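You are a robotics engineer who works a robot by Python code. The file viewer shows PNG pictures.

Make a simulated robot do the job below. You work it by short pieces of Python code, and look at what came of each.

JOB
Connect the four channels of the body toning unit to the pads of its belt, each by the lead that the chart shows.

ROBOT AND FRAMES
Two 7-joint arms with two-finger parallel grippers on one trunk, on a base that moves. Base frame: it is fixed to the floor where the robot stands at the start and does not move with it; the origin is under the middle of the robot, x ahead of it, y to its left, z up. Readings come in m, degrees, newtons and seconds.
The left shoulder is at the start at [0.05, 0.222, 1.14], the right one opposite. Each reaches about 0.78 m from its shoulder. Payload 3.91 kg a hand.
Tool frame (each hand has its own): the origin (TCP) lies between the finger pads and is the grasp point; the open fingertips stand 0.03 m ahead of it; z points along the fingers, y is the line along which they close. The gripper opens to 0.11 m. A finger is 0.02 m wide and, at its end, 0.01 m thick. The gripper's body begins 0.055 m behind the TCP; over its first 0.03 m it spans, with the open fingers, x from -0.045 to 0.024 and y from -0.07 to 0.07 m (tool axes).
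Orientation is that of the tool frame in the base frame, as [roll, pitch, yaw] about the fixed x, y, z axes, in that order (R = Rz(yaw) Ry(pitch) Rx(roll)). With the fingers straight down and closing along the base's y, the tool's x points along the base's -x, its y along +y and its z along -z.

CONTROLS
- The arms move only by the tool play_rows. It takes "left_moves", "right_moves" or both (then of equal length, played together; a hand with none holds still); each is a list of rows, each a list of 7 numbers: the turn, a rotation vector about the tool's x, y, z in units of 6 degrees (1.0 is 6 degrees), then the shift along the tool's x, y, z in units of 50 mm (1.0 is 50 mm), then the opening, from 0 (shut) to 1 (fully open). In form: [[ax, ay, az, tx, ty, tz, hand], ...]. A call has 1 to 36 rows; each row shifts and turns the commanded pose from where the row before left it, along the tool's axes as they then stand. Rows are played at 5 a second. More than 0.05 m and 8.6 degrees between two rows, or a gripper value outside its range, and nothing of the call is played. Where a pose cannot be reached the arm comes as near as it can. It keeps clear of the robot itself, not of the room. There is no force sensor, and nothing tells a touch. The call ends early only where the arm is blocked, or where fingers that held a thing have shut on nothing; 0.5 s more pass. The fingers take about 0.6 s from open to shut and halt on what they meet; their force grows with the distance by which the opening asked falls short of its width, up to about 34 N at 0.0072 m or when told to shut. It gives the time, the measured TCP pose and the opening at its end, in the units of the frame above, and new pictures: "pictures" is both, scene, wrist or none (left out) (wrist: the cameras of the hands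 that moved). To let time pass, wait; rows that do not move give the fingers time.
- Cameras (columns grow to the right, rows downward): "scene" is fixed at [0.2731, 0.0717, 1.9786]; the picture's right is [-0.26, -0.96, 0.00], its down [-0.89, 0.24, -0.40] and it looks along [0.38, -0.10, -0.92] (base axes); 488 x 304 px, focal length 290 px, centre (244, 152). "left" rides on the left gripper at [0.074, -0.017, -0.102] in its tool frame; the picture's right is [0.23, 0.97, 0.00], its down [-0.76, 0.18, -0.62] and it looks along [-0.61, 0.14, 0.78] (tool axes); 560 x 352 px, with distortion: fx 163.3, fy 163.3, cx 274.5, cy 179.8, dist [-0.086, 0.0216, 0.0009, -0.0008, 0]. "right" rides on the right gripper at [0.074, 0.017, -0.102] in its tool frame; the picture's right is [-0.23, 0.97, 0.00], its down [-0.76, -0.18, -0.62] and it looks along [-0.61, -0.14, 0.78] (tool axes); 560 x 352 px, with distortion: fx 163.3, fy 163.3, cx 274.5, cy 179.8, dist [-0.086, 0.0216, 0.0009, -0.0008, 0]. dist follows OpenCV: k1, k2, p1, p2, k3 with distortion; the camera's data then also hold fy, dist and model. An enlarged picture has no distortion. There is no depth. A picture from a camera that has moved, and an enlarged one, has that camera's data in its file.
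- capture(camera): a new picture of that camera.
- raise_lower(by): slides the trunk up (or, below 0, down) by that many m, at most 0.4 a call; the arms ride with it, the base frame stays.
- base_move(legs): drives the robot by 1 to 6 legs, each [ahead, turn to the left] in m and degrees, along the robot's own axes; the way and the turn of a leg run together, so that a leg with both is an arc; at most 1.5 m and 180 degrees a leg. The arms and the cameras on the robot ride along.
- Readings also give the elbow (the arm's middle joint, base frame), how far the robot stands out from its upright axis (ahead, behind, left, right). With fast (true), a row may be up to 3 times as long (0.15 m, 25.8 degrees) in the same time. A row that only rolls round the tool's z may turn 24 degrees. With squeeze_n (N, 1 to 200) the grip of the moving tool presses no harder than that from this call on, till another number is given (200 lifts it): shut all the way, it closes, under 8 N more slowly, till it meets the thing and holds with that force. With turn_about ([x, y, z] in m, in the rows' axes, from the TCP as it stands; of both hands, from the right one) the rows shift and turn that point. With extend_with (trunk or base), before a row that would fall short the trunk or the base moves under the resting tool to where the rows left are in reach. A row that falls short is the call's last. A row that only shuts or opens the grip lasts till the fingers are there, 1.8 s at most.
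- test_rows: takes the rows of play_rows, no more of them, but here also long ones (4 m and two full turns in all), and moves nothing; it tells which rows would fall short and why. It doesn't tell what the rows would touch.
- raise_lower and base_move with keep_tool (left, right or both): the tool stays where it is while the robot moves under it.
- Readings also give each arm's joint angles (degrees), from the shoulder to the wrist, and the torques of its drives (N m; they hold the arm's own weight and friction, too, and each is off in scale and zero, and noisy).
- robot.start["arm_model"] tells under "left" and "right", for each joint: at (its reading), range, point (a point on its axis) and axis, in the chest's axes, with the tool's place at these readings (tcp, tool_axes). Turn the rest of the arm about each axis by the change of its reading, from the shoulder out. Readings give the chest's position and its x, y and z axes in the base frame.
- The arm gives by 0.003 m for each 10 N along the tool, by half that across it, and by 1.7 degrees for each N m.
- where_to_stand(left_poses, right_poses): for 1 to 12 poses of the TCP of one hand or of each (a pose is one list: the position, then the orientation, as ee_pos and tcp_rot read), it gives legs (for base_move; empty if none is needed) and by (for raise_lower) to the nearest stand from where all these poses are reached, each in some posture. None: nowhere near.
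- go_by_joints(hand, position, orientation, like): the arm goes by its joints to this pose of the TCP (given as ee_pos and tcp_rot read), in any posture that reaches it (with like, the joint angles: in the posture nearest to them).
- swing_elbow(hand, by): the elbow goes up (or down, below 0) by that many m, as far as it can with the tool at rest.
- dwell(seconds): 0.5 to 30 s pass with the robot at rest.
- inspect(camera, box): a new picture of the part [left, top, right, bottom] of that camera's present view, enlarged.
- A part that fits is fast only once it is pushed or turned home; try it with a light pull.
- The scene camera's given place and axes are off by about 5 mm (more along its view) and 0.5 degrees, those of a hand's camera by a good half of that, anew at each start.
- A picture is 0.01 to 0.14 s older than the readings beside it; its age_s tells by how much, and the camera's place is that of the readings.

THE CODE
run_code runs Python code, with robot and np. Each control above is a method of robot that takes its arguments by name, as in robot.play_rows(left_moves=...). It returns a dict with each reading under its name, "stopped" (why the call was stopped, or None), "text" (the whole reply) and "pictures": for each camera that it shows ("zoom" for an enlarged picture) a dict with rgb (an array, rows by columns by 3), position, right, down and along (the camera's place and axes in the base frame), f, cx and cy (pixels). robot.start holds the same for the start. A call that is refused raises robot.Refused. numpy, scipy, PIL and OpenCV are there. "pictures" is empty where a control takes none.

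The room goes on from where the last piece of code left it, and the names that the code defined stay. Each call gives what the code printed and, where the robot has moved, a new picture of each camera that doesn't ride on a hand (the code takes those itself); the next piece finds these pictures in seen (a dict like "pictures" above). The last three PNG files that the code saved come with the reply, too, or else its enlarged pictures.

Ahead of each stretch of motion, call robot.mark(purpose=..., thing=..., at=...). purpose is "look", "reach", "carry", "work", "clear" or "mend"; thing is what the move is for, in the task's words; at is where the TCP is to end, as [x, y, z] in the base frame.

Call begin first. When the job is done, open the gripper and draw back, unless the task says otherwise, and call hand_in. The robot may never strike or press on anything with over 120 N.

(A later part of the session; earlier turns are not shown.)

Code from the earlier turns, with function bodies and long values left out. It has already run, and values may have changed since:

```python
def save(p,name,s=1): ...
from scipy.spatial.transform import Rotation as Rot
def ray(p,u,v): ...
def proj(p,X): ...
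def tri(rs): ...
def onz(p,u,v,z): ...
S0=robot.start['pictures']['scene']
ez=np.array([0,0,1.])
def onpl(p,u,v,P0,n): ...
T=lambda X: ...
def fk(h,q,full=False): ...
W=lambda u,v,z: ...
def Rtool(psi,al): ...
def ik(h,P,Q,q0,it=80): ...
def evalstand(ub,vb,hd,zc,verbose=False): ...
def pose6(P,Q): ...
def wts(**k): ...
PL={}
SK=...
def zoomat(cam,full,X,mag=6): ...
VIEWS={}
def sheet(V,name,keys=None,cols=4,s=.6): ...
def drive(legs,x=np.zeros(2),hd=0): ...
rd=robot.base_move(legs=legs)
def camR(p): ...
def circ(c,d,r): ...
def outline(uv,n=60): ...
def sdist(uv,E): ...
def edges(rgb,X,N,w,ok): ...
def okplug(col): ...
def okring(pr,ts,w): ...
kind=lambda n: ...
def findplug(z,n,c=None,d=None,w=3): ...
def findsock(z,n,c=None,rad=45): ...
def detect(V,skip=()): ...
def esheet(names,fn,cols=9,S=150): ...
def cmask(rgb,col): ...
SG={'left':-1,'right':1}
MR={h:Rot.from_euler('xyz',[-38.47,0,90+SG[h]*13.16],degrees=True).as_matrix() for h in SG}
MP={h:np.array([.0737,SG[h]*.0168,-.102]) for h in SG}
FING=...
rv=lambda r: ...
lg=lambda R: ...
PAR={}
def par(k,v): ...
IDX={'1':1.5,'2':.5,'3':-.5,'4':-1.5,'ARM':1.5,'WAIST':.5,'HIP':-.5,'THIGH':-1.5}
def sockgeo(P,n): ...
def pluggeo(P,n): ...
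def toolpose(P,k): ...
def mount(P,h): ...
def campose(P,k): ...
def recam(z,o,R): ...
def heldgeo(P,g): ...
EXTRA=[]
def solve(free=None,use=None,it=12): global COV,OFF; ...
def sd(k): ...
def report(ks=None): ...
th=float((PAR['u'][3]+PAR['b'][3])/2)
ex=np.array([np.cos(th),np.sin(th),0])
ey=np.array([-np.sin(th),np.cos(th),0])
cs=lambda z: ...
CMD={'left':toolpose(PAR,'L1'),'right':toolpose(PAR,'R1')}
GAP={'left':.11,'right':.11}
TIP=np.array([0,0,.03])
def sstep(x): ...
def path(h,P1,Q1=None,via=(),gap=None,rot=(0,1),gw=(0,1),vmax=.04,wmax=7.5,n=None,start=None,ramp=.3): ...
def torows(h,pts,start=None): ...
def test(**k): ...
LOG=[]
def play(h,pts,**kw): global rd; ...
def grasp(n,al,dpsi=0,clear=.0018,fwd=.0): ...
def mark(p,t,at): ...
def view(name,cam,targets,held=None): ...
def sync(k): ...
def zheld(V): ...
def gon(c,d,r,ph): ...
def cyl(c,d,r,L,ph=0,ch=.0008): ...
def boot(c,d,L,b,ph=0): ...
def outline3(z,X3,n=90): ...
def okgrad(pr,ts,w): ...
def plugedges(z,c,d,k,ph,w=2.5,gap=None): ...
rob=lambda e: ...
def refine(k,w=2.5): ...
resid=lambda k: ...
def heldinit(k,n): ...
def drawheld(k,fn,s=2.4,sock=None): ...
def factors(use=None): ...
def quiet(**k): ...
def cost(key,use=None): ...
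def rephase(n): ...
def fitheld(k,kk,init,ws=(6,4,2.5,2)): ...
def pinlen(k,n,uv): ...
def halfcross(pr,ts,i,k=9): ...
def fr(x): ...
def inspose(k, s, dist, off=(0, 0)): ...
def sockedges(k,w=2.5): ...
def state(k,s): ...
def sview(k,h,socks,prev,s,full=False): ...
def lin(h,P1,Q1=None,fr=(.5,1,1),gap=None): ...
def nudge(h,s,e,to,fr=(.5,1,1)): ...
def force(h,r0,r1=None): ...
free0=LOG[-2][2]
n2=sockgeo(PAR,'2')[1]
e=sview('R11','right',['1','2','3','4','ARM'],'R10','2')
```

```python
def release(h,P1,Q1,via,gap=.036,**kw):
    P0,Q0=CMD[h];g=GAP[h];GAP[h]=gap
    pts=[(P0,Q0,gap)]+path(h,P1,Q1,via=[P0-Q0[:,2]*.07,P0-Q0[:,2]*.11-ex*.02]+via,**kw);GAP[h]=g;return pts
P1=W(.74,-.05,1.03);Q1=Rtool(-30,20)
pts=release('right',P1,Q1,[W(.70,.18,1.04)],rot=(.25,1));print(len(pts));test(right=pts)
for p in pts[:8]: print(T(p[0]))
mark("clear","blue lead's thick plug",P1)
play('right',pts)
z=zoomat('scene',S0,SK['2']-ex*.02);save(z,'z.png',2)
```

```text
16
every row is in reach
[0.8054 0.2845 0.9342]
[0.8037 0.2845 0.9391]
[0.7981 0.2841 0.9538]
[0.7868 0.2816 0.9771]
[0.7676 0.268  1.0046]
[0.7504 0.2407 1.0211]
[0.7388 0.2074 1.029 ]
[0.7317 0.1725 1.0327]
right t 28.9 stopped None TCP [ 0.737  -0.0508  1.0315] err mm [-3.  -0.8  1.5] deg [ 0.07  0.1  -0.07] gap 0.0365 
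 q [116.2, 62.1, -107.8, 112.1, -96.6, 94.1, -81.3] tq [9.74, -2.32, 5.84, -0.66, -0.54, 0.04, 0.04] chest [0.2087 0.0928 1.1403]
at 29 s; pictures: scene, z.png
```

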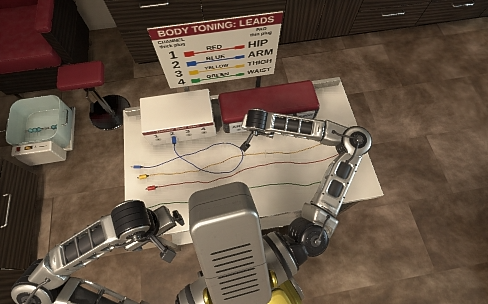

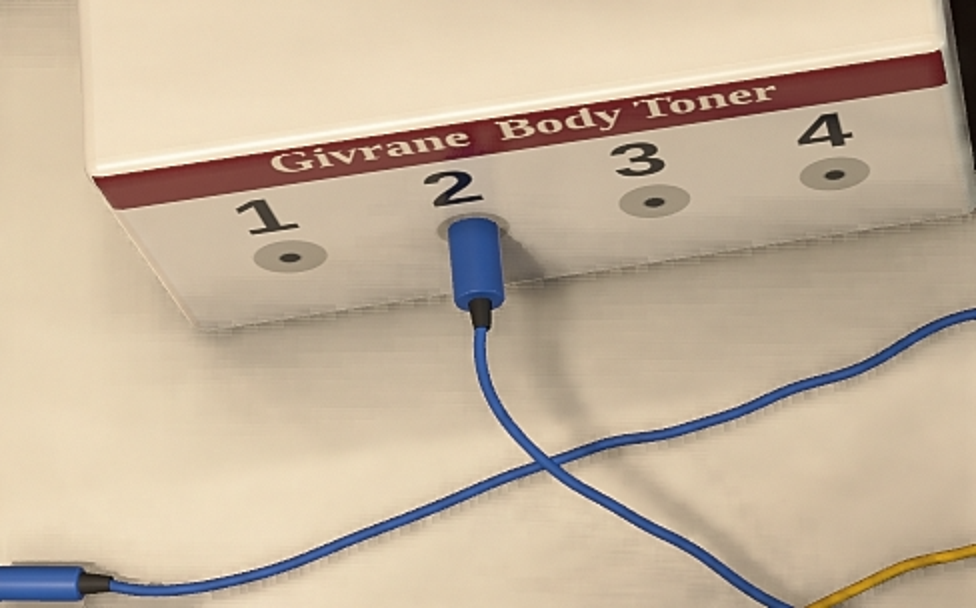

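```python
C=np.array(rd['chest position']);turn=-25.5
end=Rot.from_euler('z',turn,degrees=True).apply(np.array(rd['left_ee_pos'])-C)+C
mark("reach","blue lead's thin plug",end)
rd=robot.base_move(legs=[[0,turn]]);print(rd['text']);print(T(np.array(rd['chest position'])))
for h in SG: CMD[h]=(np.array(rd[h+'_ee_pos']),Rot.from_euler('xyz',rd[h+'_tcp_rot'],degrees=True).as_matrix());print(h,T(CMD[h][0]))
z=robot.inspect(camera='scene',box=[115,110,275,210])['pictures']['zoom'];save(z,'z.png',2.5);ZS=z
```

```text
clock: 30.7
left_ee_pos: [0.4855, 0.1463, 1.2154]
left_tcp_rot: [-180.0, 0.0, 170.7]
left_finger_gap: 0.1099
left_joint angles: [117.8, 32.7, -61.4, 114.1, -46.5, 115.3, -82.0]
left_joint torques: [8.97, 0.3, 4.61, -3.29, 0.03, -0.18, 0.09]
left_elbow: [0.548, 0.3966, 1.2699]
right_ee_pos: [0.5988, -0.3167, 1.0335]
right_tcp_rot: [-179.7, 20.1, 119.0]
right_finger_gap: 0.0365
right_joint angles: [116.1, 61.8, -107.8, 111.9, -96.6, 94.3, -80.7]
right_joint torques: [9.39, -2.95, 6.04, -1.13, -0.45, 0.12, 0.09]
right_elbow: [0.3321, -0.4283, 1.2051]
trunk travel left (down, up): [-0.381, 0.101]
robot x, y, heading: [0.2186, 0.0733, -9.0]
stands out: [0.487, 0.293, 0.437, 0.543]
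chest position: [0.2164, 0.0737, 1.1403]
chest axes: [[0.9872, -0.1596, -0.0001], [0.1596, 0.9872, -0.0003], [0.0001, 0.0003, 1.0]]
[0.2089 0.0929 1.1403]
left [0.4703 0.1895 1.2154]
right [ 0.6249 -0.2614  1.0335]
at 31 s; pictures: scene, z.png
```

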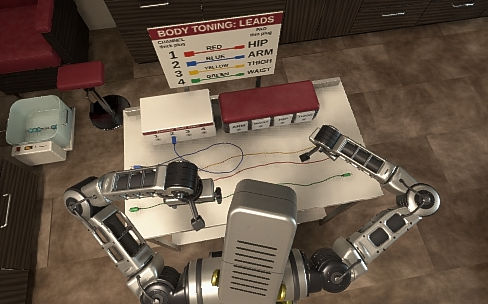

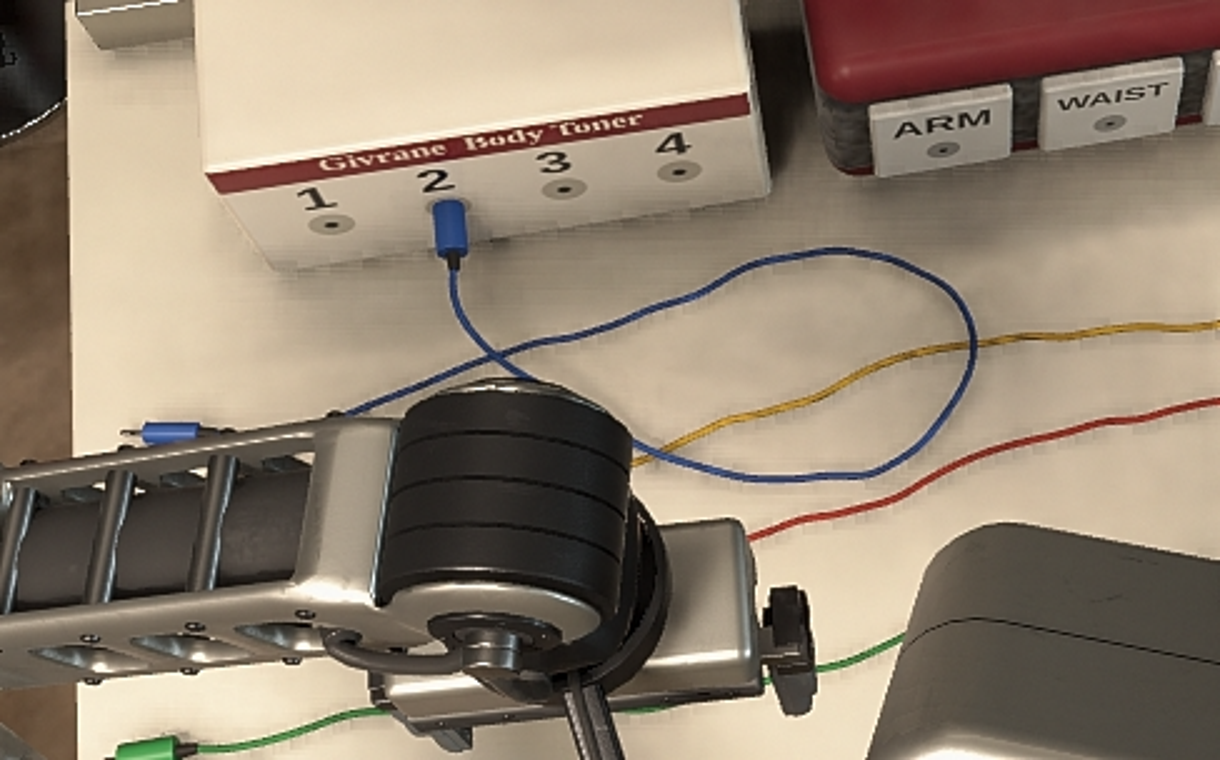

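```python
NARC=[0]
def archive(names):
    NARC[0]+=1
    for n in names:
        a=n+' %d'%NARC[0];used=False
        for V in VIEWS.values():
            for f in ('z','E','Eb','res'):
                if n in V.get(f,{}): V[f][a]=V[f].pop(n)
        PL[a]=dict(PL[n]);PAR[a]=PAR[n].copy();PAR['ph'+a]=PAR['ph'+n].copy();PAR['ph'+n]=np.array([.26])
def setplug(n,c,d):
    PAR[n]=np.array([c[0],c[1],np.arctan2(d[1],d[0])]);PL[n]['c'],PL[n]['d']=pluggeo(PAR,n)[:2]
LIVE=['blue thin','yellow thick','red thick','green thick','yellow thin','red thin','green thin']
old={n:PL[n]['c'].copy() for n in LIVE}
archive(LIVE+['blue thick'])
a_=onz(cs(ZS),142/2.5,433/2.5,.8655);b_=onz(cs(ZS),198/2.5,432/2.5,.8655);setplug('blue thin',(a_+b_)/2,a_-b_)
def sceneview(name,targets):
    V=dict(cam='scene',full=S0,z={},E={});VIEWS[name]=V;cp=campose(PAR,name)
    for n in targets:
        z=zoomat('scene',recam(S0,*cp),PL[n]['c'] if n in PL else SK[n]);V['z'][n]=z
        E=findplug(recam(z,*cp),n) if n in PL else findsock(recam(z,*cp),n,rad=25)
        if E is not None: V['E'][n]=E
    return V
sceneview('S1',['green thick','green thin','1','3','4','ARM','WAIST','HIP','THIGH'])
view('L2','left',LIVE[:4]+['1','3','4','ARM','WAIST','HIP','THIGH'])
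view('R12','right',LIVE[4:]+['THIGH'])
solve();esheet(['S1','L2','R12'],'e.png')
for k in ('S1','L2','R12'): resid(k)
for n in LIVE: print(n,T(PL[n]['c']),np.degrees(PAR[n][2]-th).round(1),'moved',T(PL[n]['c']-old[n]))
report(['u','b','zt','mleft','mright'])
```

```text
cost 1203.8 iters 7
S1 {'green thick': (57, 0.11), 'green thin': (59, 0.15), '1': (59, 0.78), '3': (60, 0.36), '4': (53, 0.25), 'ARM': (58, 0.14), 'WAIST': (60, 0.04), 'HIP': (58, 0.07), 'THIGH': (57, 0.09)}
L2 {'red thick': (54, 0.14), 'green thick': (54, 0.09), '1': (60, 0.08), 'THIGH': (60, 0.06)}
R12 {'yellow thin': (51, 0.08), 'green thin': (50, 0.16), 'THIGH': (60, 0.11)}
blue thin [0.7431 0.4497 0.8654] 81.0 moved [-0.034   0.0058 -0.0001]
yellow thick [0.6963 0.4269 0.8679] 91.6 moved [ 0.      0.     -0.0001]
red thick [0.6436 0.396  0.8679] 91.0 moved [ 0.0001 -0.0002 -0.0001]
green thick [0.5705 0.465  0.8679] 89.3 moved [ 0.0003  0.     -0.0001]
yellow thin [ 0.7162 -0.3885  0.8654] -88.5 moved [-0.0001  0.0001 -0.0001]
red thin [ 0.6558 -0.4313  0.8654] -89.2 moved [ 0.      0.     -0.0001]
green thin [ 0.5619 -0.3747  0.8654] -90.7 moved [ 0.0001 -0.0001 -0.0001]
u [847.4  178.2  909.18 -93.06  62.01  12.1 ] +- [0.32 0.2  0.64 0.56 0.05 0.01]
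b [ 801.63 -191.81  909.41  -90.9    92.01    9.15] +- [0.22 0.26 0.64 0.57 0.05 0.02]
zt [859.37] +- [0.66]
mleft [ 0.67 -2.28 -1.33 -0.96 -5.58 -5.56] +- [0.25 0.23 0.64 0.76 0.72 0.64]
mright [ 1.72  1.06 -1.02  1.09 -1.72 -2.23] +- [0.21 0.14 0.61 0.49 0.5  0.41]
at 31 s; pictures: e.png
```

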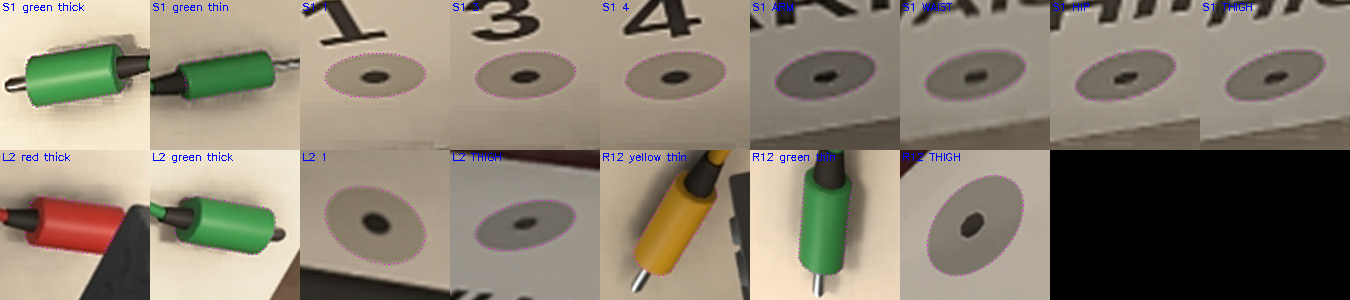

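```python
CUR={'u':None,'b':None}
for V in VIEWS.values(): V['ver']=dict(CUR)
def sockgeo(P,n,ver=None):
    k=kind(n);q=P[k].copy();v=(ver or CUR)[k]
    if v: q[[0,1,3]]+=P[v]
    d=np.array([np.cos(q[3]),np.sin(q[3]),0]);return q[:3]+np.cross(ez,d)*q[4]*IDX[n],d,q[5]
NV=[0];VERS=[]
def newver(k):
    NV[0]+=1;v='d%s%d'%(k,NV[0]);p=CUR[k];PAR[v]=PAR[p].copy() if p else np.zeros(3);CUR[k]=v
    EXTRA.append(([v]+([p] if p else []),lambda P,v=v,p=p:(P[v]-(P[p] if p else 0))/[.002,.001,.01]))
def factors(use=None):
    F=[]
    F.append((['mscene'],lambda P:P['mscene']/np.r_[.005,.005,.01,[.008]*3]))
    for h in SG: F.append((['m'+h],lambda P,h=h:P['m'+h]/np.r_[[.003]*3,[.005]*3]))
    F.append((['fing'],lambda P:(P['fing']-[.009,.03])/[.002,.0007]));F.append((['bias'],lambda P:P['bias']/.2))
    for k in ('bootthick','bootthin'): F.append(([k],lambda P,k=k:(P[k]-[.004,.0028,.01])/[.0001,.0001,.0001]))
    for k,n,sx,sy,uv in FING:
        h=VIEWS[k]['cam'];uv=(np.array(uv)+.5)/1.3-.5
        F.append((['m'+h,'fing'],lambda P,h=h,z=VIEWS[k]['z'][n],sx=sx,sy=sy,uv=uv:(proj(recam(z,*mount(P,h)),[sx*P['fing'][0],sy*.0553,P['fing'][1]])-uv)/2.5))
    for k,V in VIEWS.items():
        V.setdefault('ver',dict(CUR))
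        if use is not None and k not in use: continue
        h=V['cam'];keys=['m'+h]
        if h!='scene':
            keys.append(par('v'+k,np.zeros(6)))
            def pr(P,k=k,V=V,h=h,Rc=camR(V['full'])):
                p,Q=toolpose(P,k);s=np.r_[[.0006]*3,[.0013]*3]
                return np.r_[P['v'+k]/s,np.r_[p+Q@MP[h]-V['full']['position'],lg((Q@MR[h]).T@Rc)]/s]
            F.append((['v'+k],pr))
        for n,E in V['E'].items():
            z=V['z'][n];Eb=V.get('Eb',{}).get(n)
            def f(P,k=k,n=n,E=E,z=z,V=V,Eb=Eb):
                if n in SK: e=sdist(proj(recam(z,*campose(P,k)),circ(*sockgeo(P,n,V['ver']))),E)-P['bias'][1]
                else:
                    if n in PL: zz=recam(z,*campose(P,k));c,d,r,L=pluggeo(P,n);ph=P['ph'+n][0];kk=kind(n)
                    else: zz=recam(z,*mount(P,V['cam']));g,kk=V['held'];c,d=heldgeo(P,g);r,L=P[kk];ph=P[g][5]
                    e=sdist(proj(zz,cyl(c,d,r,L,ph)),E)-P['bias'][0]
                    if Eb is not None and len(Eb): e=np.r_[e,sdist(proj(zz,boot(c,d,L,P['boot'+kk],ph)),Eb)]
                V.setdefault('res',{})[n]=e
                return rob(e)
            ks=[n,kind(n),'zt','ph'+n]+(['boot'+kind(n)] if Eb is not None else []) if n in PL else [x for x in (kind(n),V['ver'][kind(n)]) if x] if n in SK else [V['held'][0],V['held'][1],'boot'+V['held'][1]]
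            F.append((keys+['bias']+ks,f))
            if n=='held': F.append(([V['held'][0]],lambda P,g=V['held'][0]:P[g][[1,4,5]]/[.0006,.03,.5]))
    return F+EXTRA
newver('u')
for k in ('R10','R11','S1','L2','R12'): VIEWS[k]['ver']=dict(CUR)
solve();report(['u','b','du1','zt','mleft','mright'])
for k in ('R10','R11','S1'): resid(k)
state('R10','2');state('R11','2')
print('unit back',T(onz(cs(S0),420/3,297/3,.985)),T(onz(cs(S0),625/3,268/3,.985)),'rail',T(onz(cs(ZS),150/2.5,42/2.5,.8595)))
```

```text
cost 1073.2 iters 5
u [847.25 178.05 909.18 -92.32  61.98  12.09] +- [0.32 0.2  0.63 0.54 0.05 0.01]
b [ 801.61 -191.79  909.37  -90.95   92.      9.14] +- [0.22 0.25 0.63 0.55 0.05 0.01]
du1 [ 0.57  0.51 -3.57] +- [0.05 0.07 0.32]
zt [859.32] +- [0.66]
mleft [ 0.83 -2.4  -1.21 -1.69 -5.35 -5.43] +- [0.25 0.24 0.63 0.76 0.71 0.63]
mright [ 1.64  1.08 -0.96  1.24 -1.93 -2.15] +- [0.21 0.14 0.61 0.48 0.49 0.41]
R10 {'held': (70, 0.18), '1': (70, 0.11), '3': (70, 0.12), '4': (70, 0.13), 'ARM': (70, 0.14)}
R11 {'held': (70, 0.18), '1': (70, 0.15), '3': (70, 0.14), '4': (70, 0.12), 'ARM': (70, 0.1)}
S1 {'green thick': (57, 0.13), 'green thin': (59, 0.15), '1': (59, 0.07), '3': (60, 0.06), '4': (53, 0.09), 'ARM': (58, 0.11), 'WAIST': (60, 0.05), 'HIP': (58, 0.07), 'THIGH': (57, 0.09)}
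R10 pin tip from socket (in,left,up) mm [10.    0.08 -0.26] yaw,pitch [ 0.1  -1.52] shoulder gap 0.0
R11 pin tip from socket (in,left,up) mm [9.88 0.12 0.08] yaw,pitch [ 0.33 -0.23] shoulder gap 0.12
unit back [0.9815 0.3902 0.985 ] [0.9797 0.1155 0.985 ] rail [0.9903 0.4546 0.8595]
at 31 s; pictures: none, as the robot has not moved
```

```python
sync('L2');sync('R12')
Pg,Qg=grasp('blue thin',20,0,clear=.0015)
pts=path('left',Pg+ez*.025,Qg,via=[W(.56,.28,1.04),Pg+ez*.11-ex*.03-ey*.02],gap=.034,gw=(.1,.8),rot=(0.0,.92))
Qs=Rtool(0,20);Ps=SK['ARM']-ex*.014-ez*.002-Qs@TIP
print(len(pts));test(left=pts);
r=robot.test_rows(left_moves=torows('left',pts+[(Pg,Qg,0),(Pg+ez*.07-ex*.04-ey*.05,Qg,0),(Ps-ex*.1+ez*.03+ey*.1,Qs,0),(Ps-ex*.04,Qs,0),(Ps+ex*.012,Qs,0)]))['text'];print(r)
def pview(k,h,n,others):
    V=view(k,h,[n]+others);fr=['v'+k]+[m for m in V['E'] if m in PL];quiet(free=fr)
    for w in (3.5,2):
        refine(k,w)
        for m in V['E']:
            if m in PL: rephase(m)
        quiet(free=fr+['ph'+m for m in fr[1:]])
    resid(k);sync(k);p,Q=CMD[h]
    print('plug in tool',np.round(Q.T@(PL[n]['c']-p)*1000,1),Q.T@PL[n]['d'],'clear',round(((p+Q@[.01,0,.03])[2]-PAR['zt'][0])*1000,1))
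    save(V['full']['rgb'][::-1,::-1].copy(),'f.png',2);esheet([k],'e.png',cols=6,S=200)
if r.startswith('every'):
    mark("reach","blue lead's thin plug",Pg)
    play('left',pts);pview('L3','left','blue thin',['yellow thick','red thick','green thick','1'])
```

```text
sync L2 [ 0.33  0.99 -0.11] [ 0.03 -0.03 -0.12]
sync R12 [ 0.36 -0.06 -1.53] [ 0.06 -0.01 -0.  ]
19
every row is in reach
every row is in reach
left t 34.8 stopped None TCP [0.7425 0.4392 0.9174] err mm [ 1.  -0.3 -0. ] deg [0.   0.1  0.01] gap 0.0342 
 q [97.5, 51.4, -109.8, 83.1, -101.6, 85.8, -62.1] tq [12.65, 0.16, 6.2, -0.57, -0.34, -0.04, 0.1] chest [0.2088 0.0927 1.1404]
L3 {'blue thin': (105, 0.29), 'yellow thick': (120, 0.2), 'red thick': (115, 0.17), 'green thick': (120, 0.08)}
sync L3 [ 1.51 -0.18 -0.14] [-0.01  0.04  0.01]
plug in tool [ 8.9  1.4 52. ] [-0.9397 -0.0223  0.3412] clear 26.4
at 35 s; pictures: scene, f.png, e.png
```

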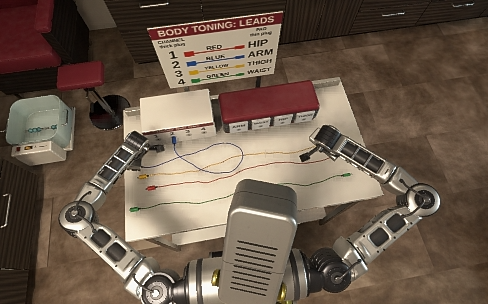

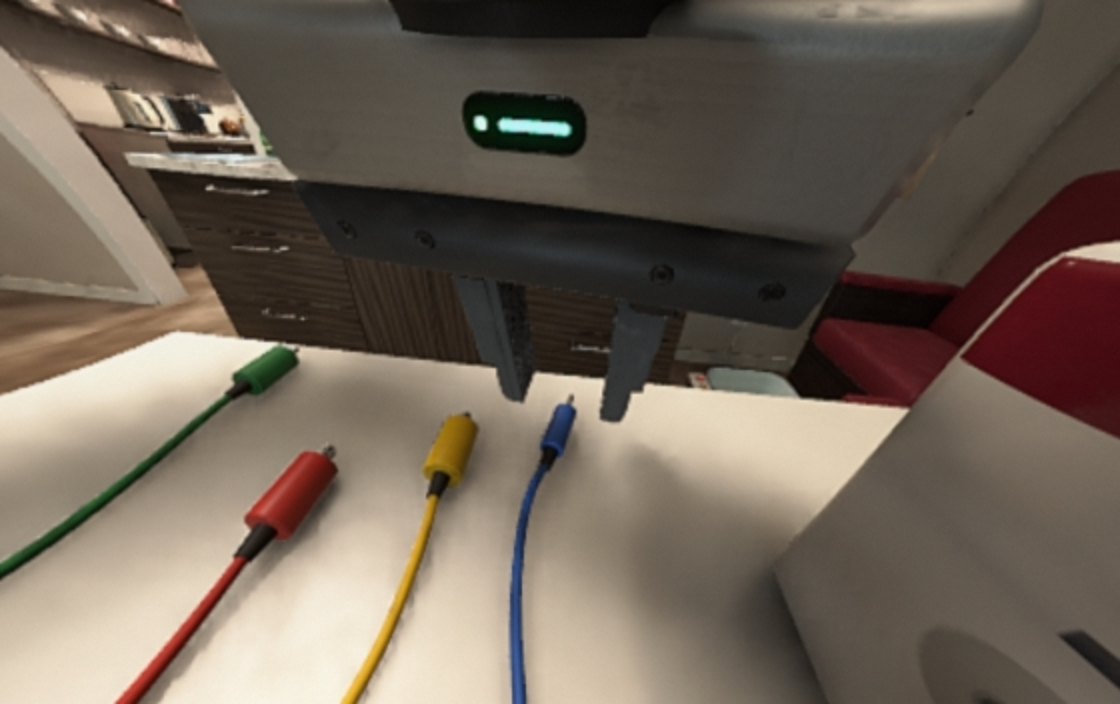

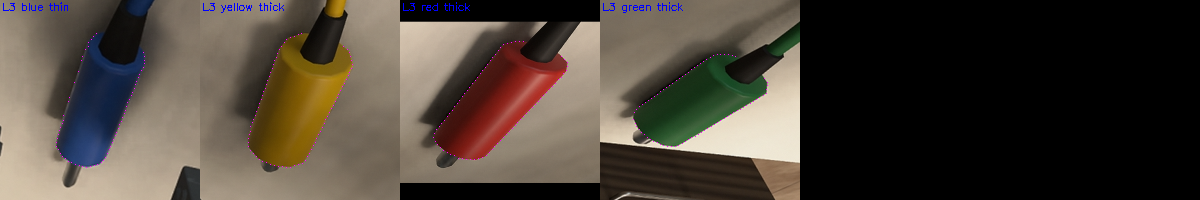

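```python
def take(h,n,k1,k2,others,clear,dpsi=0,al=20):
    Pg,Qg=grasp(n,al,dpsi,clear=clear);g=2*PAR[kind(n)][0]+.013
    if not play(h,path(h,Pg,Qg,gap=g,vmax=.012)): return False
    pview(k1,h,n,others);p,Q=CMD[h];c=Q.T@(PL[n]['c']-p);dz=(p+Q@[.01,0,.03])[2]-PAR['zt'][0]-clear
    if abs(c[1])>.005 or abs(dz)>.004 or abs(c[0])>.004: print('off');return False
    p1=p+Q[:,1]*c[1]*.7-ez*dz*.8
    play(h,[(p1,Q,0.)])
    V=view(k2,h,others);zheld(V);quiet(free=['v'+k2],use=[k2]);refine(k2,2);quiet(free=['v'+k2],use=[k2]);sync(k2)
    i0=heldinit(k2,n);print('expected',np.round(i0[:3]*1000,2),np.degrees(i0[3]).round(1));fitheld(k2,kind(n),i0);drawheld(k2,'h.png');return True
take('left','blue thin','L4','L5',['yellow thick','red thick','green thick'],.0012)
```

```text
left t 35.9 stopped None TCP [0.7391 0.4381 0.8915] err mm [-2.2 -0.7 -0.6] deg [-0.06  0.1  -0.17] gap 0.026 
 q [94.7, 51.2, -110.4, 83.5, -103.2, 82.7, -61.3] tq [11.87, -0.38, 5.99, -1.59, -0.25, -0.05, 0.11] chest [0.2087 0.0926 1.1405]
L4 {'blue thin': (112, 0.24), 'yellow thick': (119, 0.21), 'red thick': (116, 0.2), 'green thick': (120, 0.17)}
sync L4 [-1.38 -1.24 -0.12] [-0.05  0.05 -0.22]
plug in tool [-2.  -1.2 29.1] [-0.9399 -0.0076  0.3413] clear 1.1
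left t 36.5 stopped None TCP [0.7396 0.4379 0.8916] err mm [-1.1  0.6 -0.5] deg [-0.15 -0.05 -0.05] gap 0.0107 
 q [94.7, 51.0, -110.4, 83.2, -103.1, 82.8, -61.3] tq [12.0, -0.71, 6.06, -0.79, -0.32, -0.34, 0.17] chest [0.2084 0.0926 1.1405]
sync L5 [-0.33 -0.01  0.  ] [-0.12 -0.03 -0.06]
expected [-1.97  0.   29.19] 20.0
hL5 [-2.56  0.06 30.48] [19.59 -0.01  7.94] +- [0.31 0.11 0.51] [0.34 0.3  1.94]
L5 {'yellow thick': (119, 0.26), 'red thick': (116, 0.21), 'green thick': (118, 0.18), 'held': (49, 0.22)}
at 37 s; pictures: scene, f.png, e.png, h.png
```

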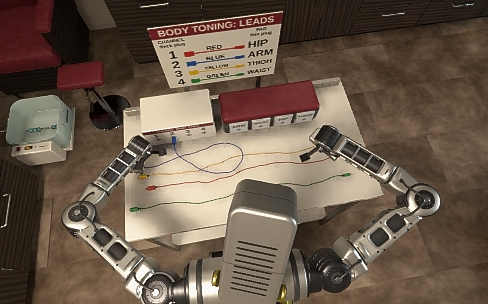

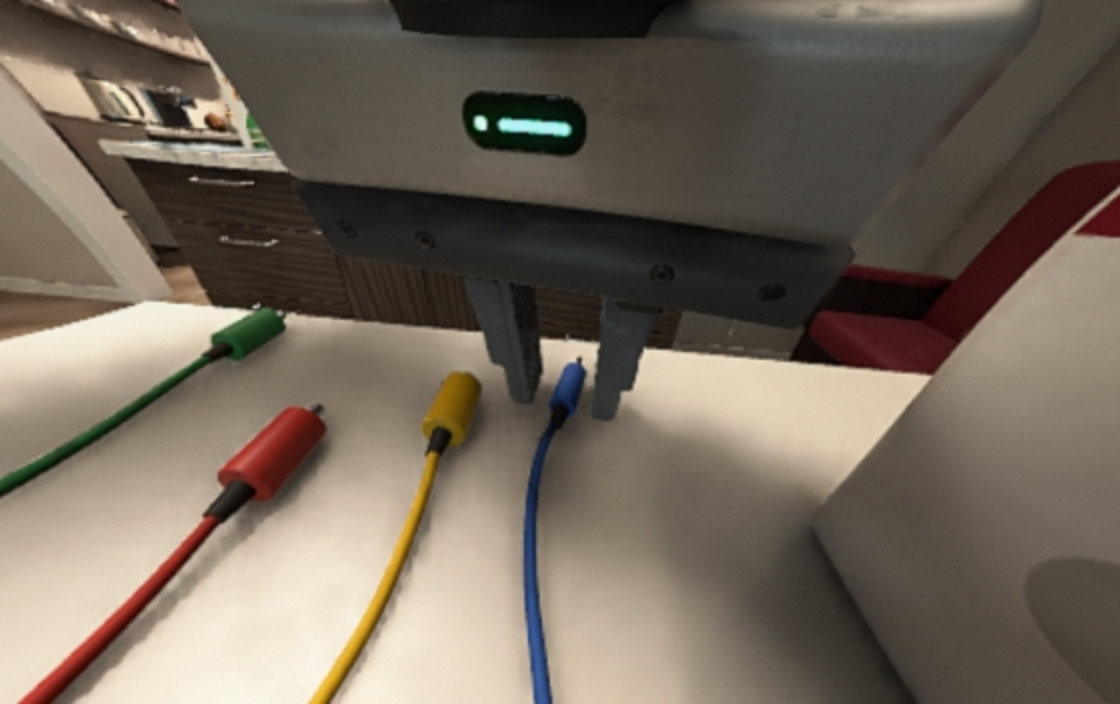

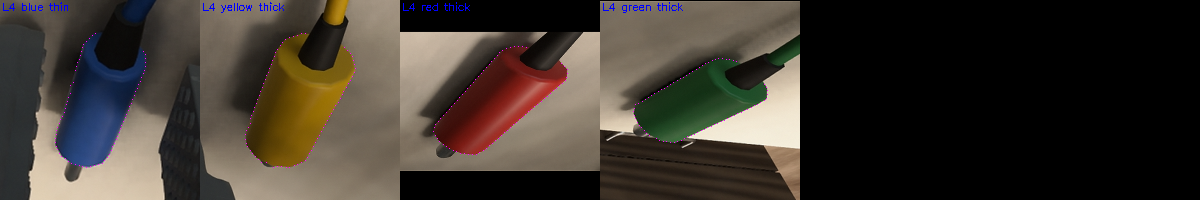

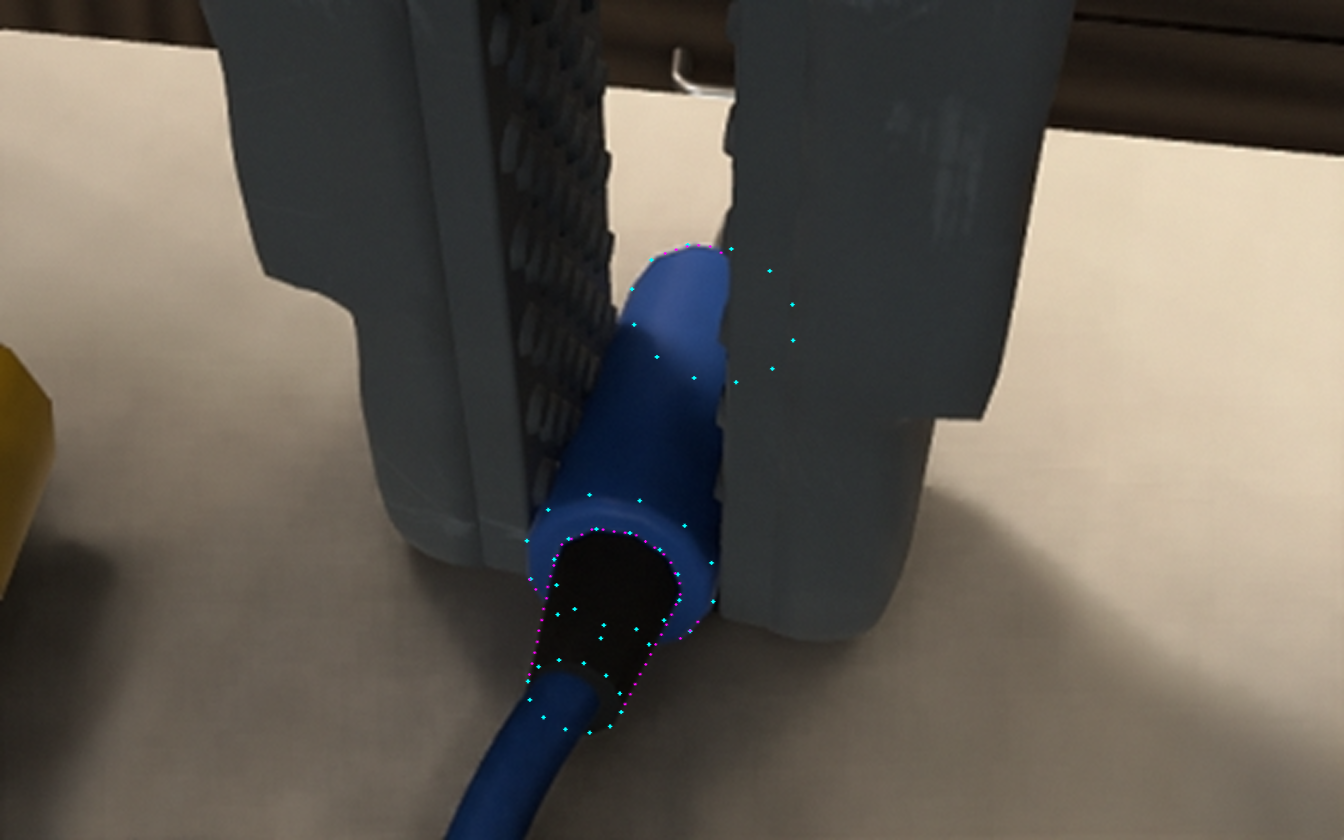

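```python
def ontable(k):
    g,kk=VIEWS[k]['held']
    def f(P):
        p,Q=toolpose(P,k);c,d=heldgeo(P,g);return np.array([((p+Q@c)[2]-P['zt'][0]-P[kk][0]-.014*np.sqrt((Q@d)[2]**2+1e-5))/.0002])
    EXTRA.append(([g,'v'+k,'zt',kk],f))
def linkheld(k,prev):
    los=np.array([-.5,0,.866])
    EXTRA.append((['h'+k,'h'+prev],lambda P:np.array([(P['h'+k][:3]-P['h'+prev][:3])@los/.00008])))
ontable('L5');fitheld('L5','thin',heldinit('L5','blue thin'));solve();report(['mleft','zt','hL5']);sync('L5')
def sview(k,h,socks,prev,s,full=False,free=()):
    V=view(k,h,socks);V['ver']=dict(CUR);zheld(V);kk=VIEWS[prev]['held'][1];PAR['h'+k]=PAR['h'+prev].copy();linkheld(k,prev)
    fitheld(k,kk,PAR['h'+prev]);fr=['v'+k]+list(free);quiet(free=fr,use=[k])
    for w in (4,2): sockedges(k,w);quiet(free=fr,use=[k])
    if full: solve()
    resid(k);drawheld(k,'h.png',s=2,sock=s);save(V['full']['rgb'][::-1,::-1].copy(),'f.png',2);sync(k);return state(k,s)
P1,Q1=inspose('L5','ARM',.02);P0=CMD['left'][0]
pts=path('left',P1,Q1,via=[P0-ex*.02+ez*.08,W(.68,.36,.99),W(.68,.06,.98),P1-ex*.07+ez*.003],rot=(.03,.7),vmax=.028)
r=robot.test_rows(left_moves=torows('left',pts))['text'];print(len(pts),r)
for p in pts[::3]: print(T(p[0]))
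if r.startswith('every'):
    mark("carry","blue lead's thin plug to the ARM pad",inspose('L5','ARM',0)[0])
    play('left',pts);e=sview('L6','left',['3','4','ARM','WAIST','HIP'],'L5','ARM',True)
```

```text
hL5 [-1.78 -0.2  29.15] [19.99 -0.05  0.58] +- [0.17 0.09 0.25] [0.28 0.28 1.65]
L5 {'yellow thick': (119, 0.26), 'red thick': (116, 0.21), 'green thick': (118, 0.18), 'held': (53, 0.17)}
cost 1366.8 iters 3
mleft [ 1.14 -2.26 -1.69 -1.6  -5.48 -5.94] +- [0.2  0.18 0.52 0.57 0.57 0.51]
zt [859.44] +- [0.54]
hL5 [ -1.56  -0.06  28.83 348.43  -1.02  23.91] +- [ 0.24  0.18  0.58  4.71  4.89 30.13]
sync L5 [ 0.13  0.84 -0.08] [ 0.01 -0.03  0.01]
24 every row is in reach
[0.7396 0.4381 0.8957]
[0.7218 0.4149 0.9409]
[0.7053 0.3518 0.9641]
[0.6966 0.2886 0.9709]
[0.6919 0.2234 0.9716]
[0.6913 0.1504 0.967 ]
[0.7    0.072  0.9553]
[0.7413 0.0207 0.9377]
left t 41.7 stopped None TCP [0.7533 0.0198 0.9351] err mm [-3.1  0.1 -1.1] deg [ 0.15 -0.14  0.14] gap 0.0106 
 q [94.2, 1.8, -101.7, 68.5, -101.3, 74.4, -106.2] tq [14.81, 1.02, 5.94, -1.04, -0.38, -0.28, 0.15] chest [0.2084 0.0943 1.1383]
hL6 [-1.51 -0.01 28.86] [20.07  0.09 13.26] +- [0.06 0.08 0.07] [0.23 0.28 1.89]
L6 {'held': (52, 0.28)}
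cost 1420.2 iters 1
L6 {'held': (52, 0.28), '3': (70, 0.08), '4': (70, 0.08), 'WAIST': (70, 0.24), 'HIP': (70, 0.2)}
sync L6 [-3.32  0.7  -0.33] [ 0.13 -0.17  0.19]
L6 pin tip from socket (in,left,up) mm [-23.27   0.65  -0.3 ] yaw,pitch [-0.07  0.07] shoulder gap 37.27
at 42 s; pictures: scene, h.png, f.png
```

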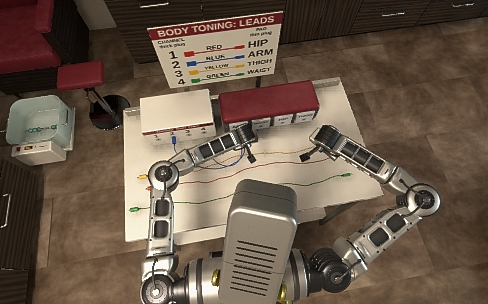

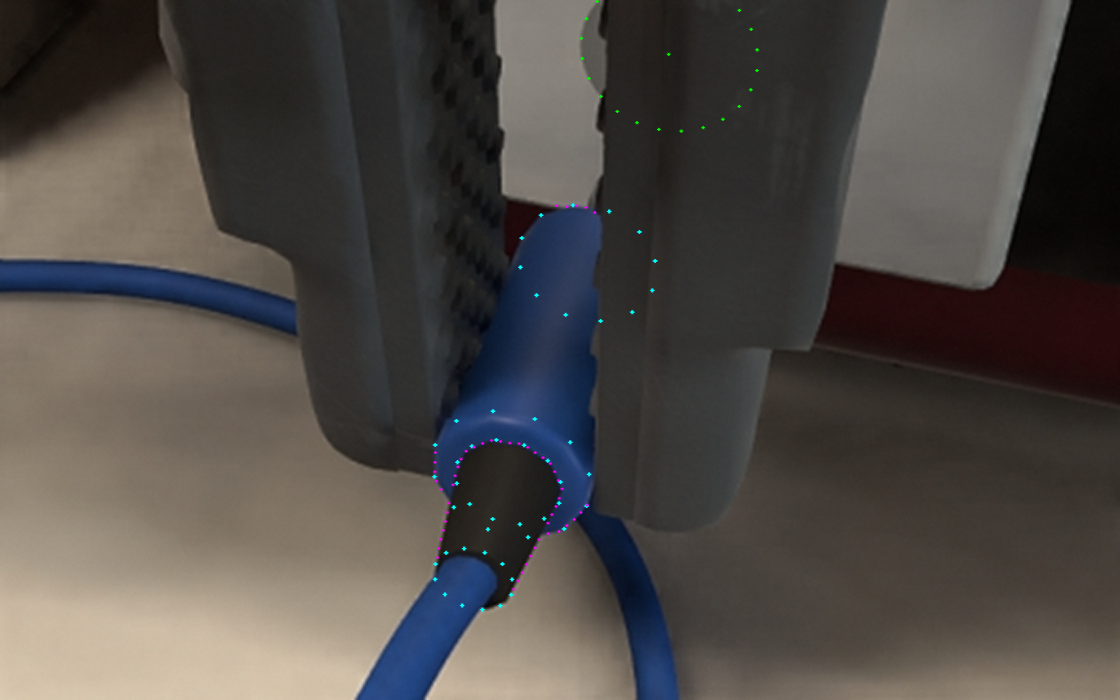

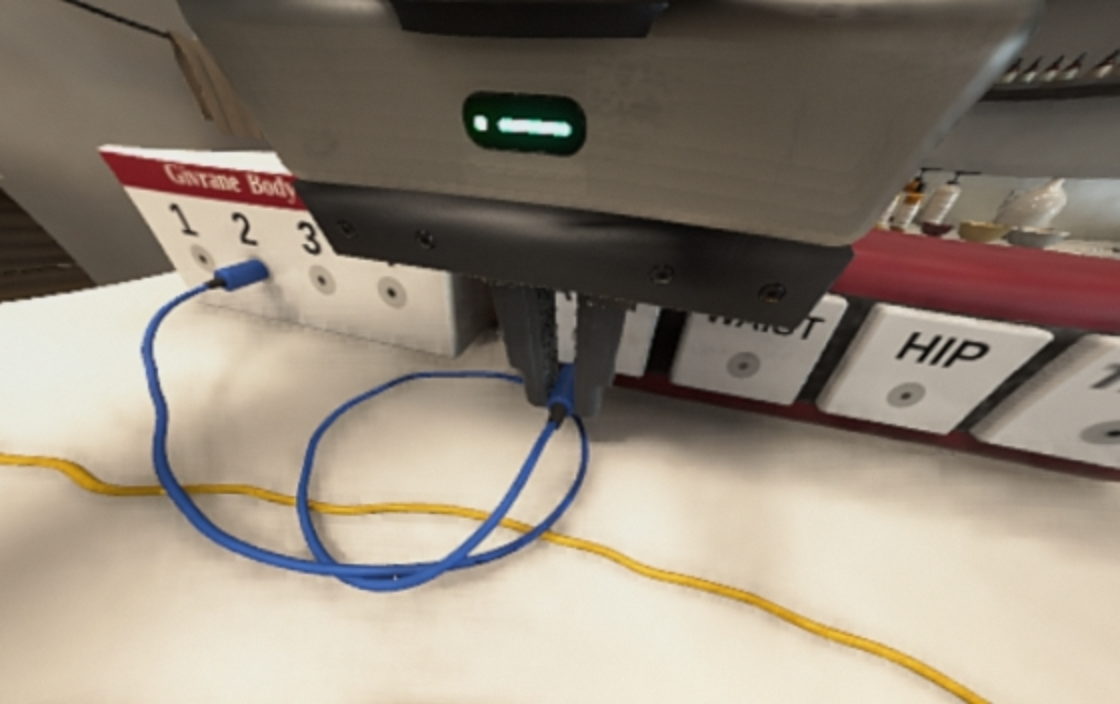

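```python
SS=['3','4','ARM','WAIST','HIP','THIGH']
play('left',nudge('left','ARM',e,[-.0035,0,0],fr=(.3,.65,.9,1)))
e=sview('L7','left',SS,'L6','ARM',True)
```

```text
left t 42.8 stopped None TCP [0.7728 0.0175 0.9347] err mm [-0.1 -2.1 -1.5] deg [ 0.02  0.04 -0.05] gap 0.0106 
 q [93.3, -0.6, -101.3, 61.2, -100.4, 73.7, -111.2] tq [14.96, 0.41, 5.86, -0.97, -0.29, -0.32, 0.1] chest [0.2083 0.0943 1.1383]
hL7 [-1.51 -0.04 28.88] [ 20.24  -0.12 -12.53] +- [0.06 0.09 0.07] [0.25 0.31 1.66]
L7 {'held': (52, 0.22)}
cost 1453.8 iters 5
L7 {'held': (52, 0.21), '3': (70, 0.09), '4': (70, 0.09), 'WAIST': (70, 0.17), 'HIP': (70, 0.15)}
sync L7 [ 0.28 -1.73 -0.74] [-0.01  0.02 -0.02]
L7 pin tip from socket (in,left,up) mm [-3.13 -1.74 -0.89] yaw,pitch [-0.27 -0.08] shoulder gap 17.13
at 43 s; pictures: scene, h.png, f.png
```

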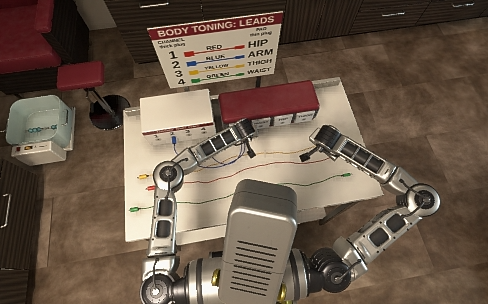

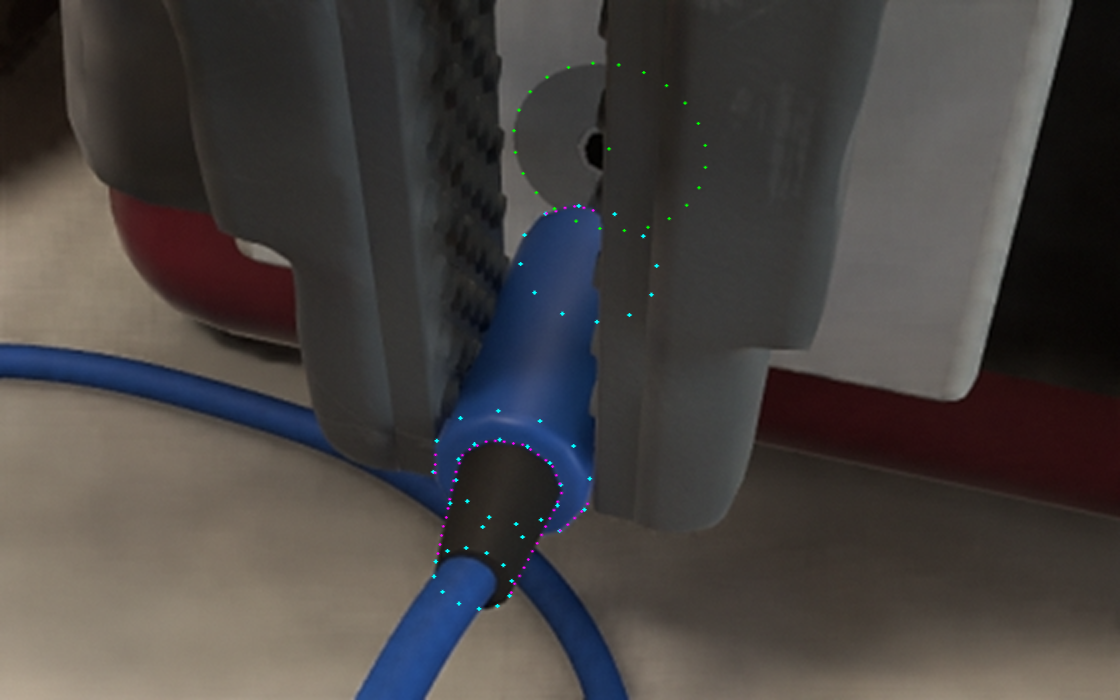

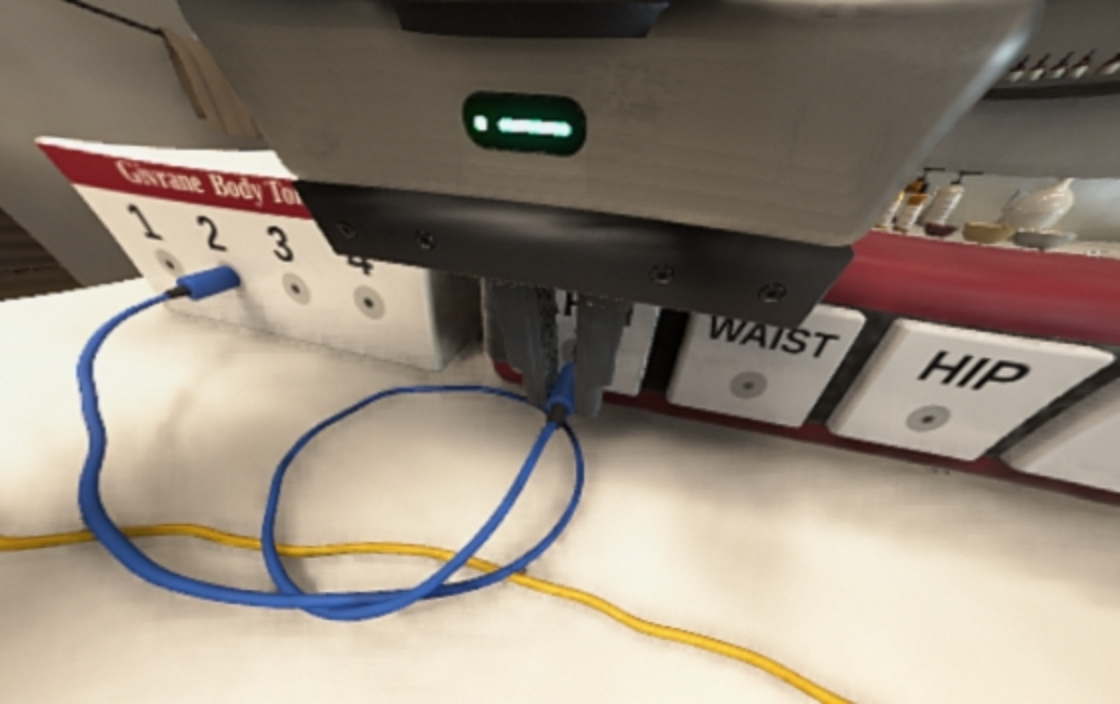

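```python
play('left',nudge('left','ARM',e,[-.0005,e[1]*.25,e[2]*.25],fr=(.6,1)))
e=sview('L8','left',SS,'L7','ARM');free0=rd
```

```text
left t 43.6 stopped None TCP [0.7744 0.019  0.9368] err mm [-1.3 -0.3  0.7] deg [ 0.03  0.02 -0.02] gap 0.0106 
 q [93.4, -0.4, -101.2, 61.0, -100.3, 73.7, -111.6] tq [15.57, 1.02, 5.84, -1.31, -0.23, -0.2, 0.12] chest [0.2083 0.0945 1.1383]
hL8 [-1.53  0.06 29.05] [ 20.24  -0.09 -11.45] +- [0.06 0.08 0.07] [0.26 0.28 1.52]
L8 {'held': (56, 0.18)}
L8 {'held': (56, 0.18), '3': (70, 0.07), '4': (70, 0.11), 'WAIST': (70, 0.22), 'HIP': (70, 0.17)}
sync L8 [-0.71  0.41  0.64] [ 0.01 -0.02 -0.02]
L8 pin tip from socket (in,left,up) mm [-1.21  0.02  0.39] yaw,pitch [-0.22 -0.1 ] shoulder gap 15.21
at 44 s; pictures: scene, h.png, f.png
```

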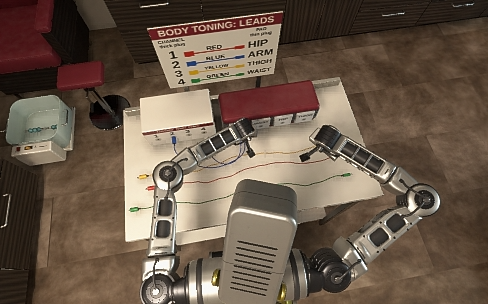

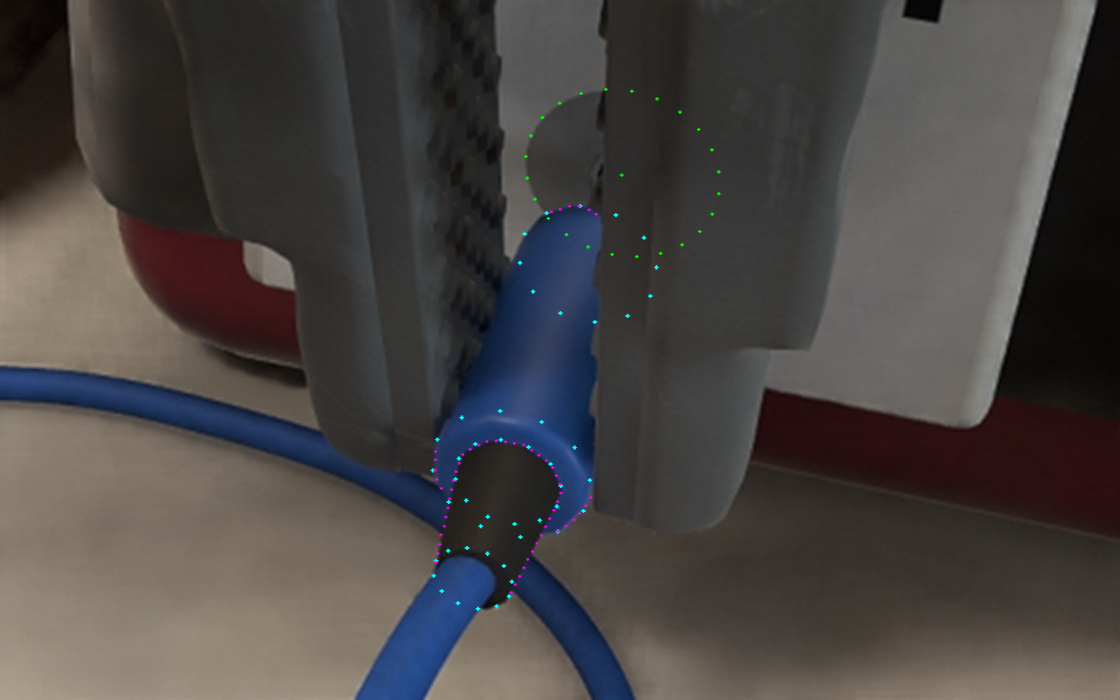

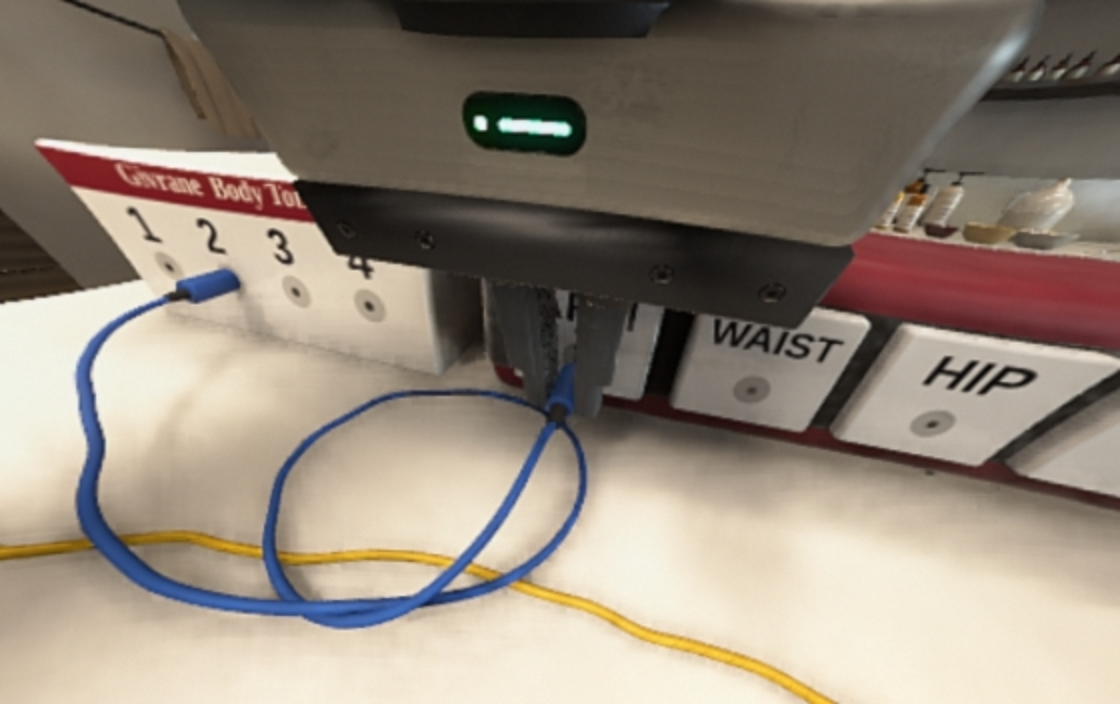

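```python
DEP={}
def push(h,s,k,prev,to,socks,fr=None):
    n=sockgeo(PAR,s)[1];d=to-DEP[h];DEP[h]=to;m=max(2,int(np.ceil(abs(d)/.003)))
    play(h,lin(h,CMD[h][0]+n*d,fr=fr or tuple((np.arange(m)+1)/m)));print('F',force(h,free0),'commanded depth',to)
    newver(kind(s));e=sview(k,h,socks,prev,s,free=[CUR[kind(s)]]);print('body shift',np.round(PAR[CUR[kind(s)]]*1000,2));return e
mark("work","blue lead's thin plug into the ARM pad",inspose('L8','ARM',-.014)[0])
DEP['left']=e[0]
e=push('left','ARM','L9','L8',.006,SS)
if e[0]>.003: e=push('left','ARM','L10','L9',.0185,SS)
```

```text
left t 44.4 stopped None TCP [0.7816 0.0191 0.9359] err mm [-0.7 -0.5 -0.8] deg [-0.04  0.34  0.09] gap 0.0106 
 q [93.0, -1.3, -100.9, 58.2, -99.7, 73.6, -113.8] tq [17.15, 1.65, 6.01, -2.72, -1.11, -0.48, 0.09] chest [0.208  0.0944 1.1383]
F [4.  0.4 1.6] commanded depth 0.006
hL9 [-1.57  0.05 29.04] [20.03 -0.08 12.08] +- [0.06 0.08 0.07] [0.23 0.28 1.83]
L9 {'held': (54, 0.29)}
L9 {'held': (54, 0.29), '3': (70, 0.07), '4': (70, 0.1), 'WAIST': (70, 0.21), 'HIP': (70, 0.19)}
sync L9 [-1.02 -0.1  -0.36] [0.04 0.32 0.04]
L9 pin tip from socket (in,left,up) mm [ 4.86 -0.05 -0.06] yaw,pitch [-0.4  -0.21] shoulder gap 9.14
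body shift [ 0.32 -0.12  2.44]
left t 45.7 stopped None TCP [0.7913 0.0193 0.9377] err mm [-2.4 -0.3  1.3] deg [-0.22  0.82 -0.05] gap 0.0106 
 q [92.4, -3.0, -100.5, 53.1, -98.7, 73.7, -117.4] tq [19.04, 3.24, 5.32, -4.52, -2.3, -1.71, 0.07] chest [0.2076 0.0934 1.1381]
F [12.8 -1.6 -0.2] commanded depth 0.0185
hL10 [-1.48  0.09 29.09] [ 20.57  -0.02 -11.38] +- [0.06 0.08 0.07] [0.23 0.28 1.56]
L10 {'held': (53, 0.23)}
L10 {'held': (53, 0.23), '3': (70, 0.08), '4': (70, 0.1), 'WAIST': (70, 0.15), 'HIP': (70, 0.18)}
sync L10 [-2.63 -0.08  0.4 ] [-0.14  0.72  0.03]
L10 pin tip from socket (in,left,up) mm [13.94 -0.01 -0.5 ] yaw,pitch [-0.22 -1.47] shoulder gap 0.06
body shift [ 0.5  -0.07  0.89]
at 46 s; pictures: scene, h.png, f.png
```

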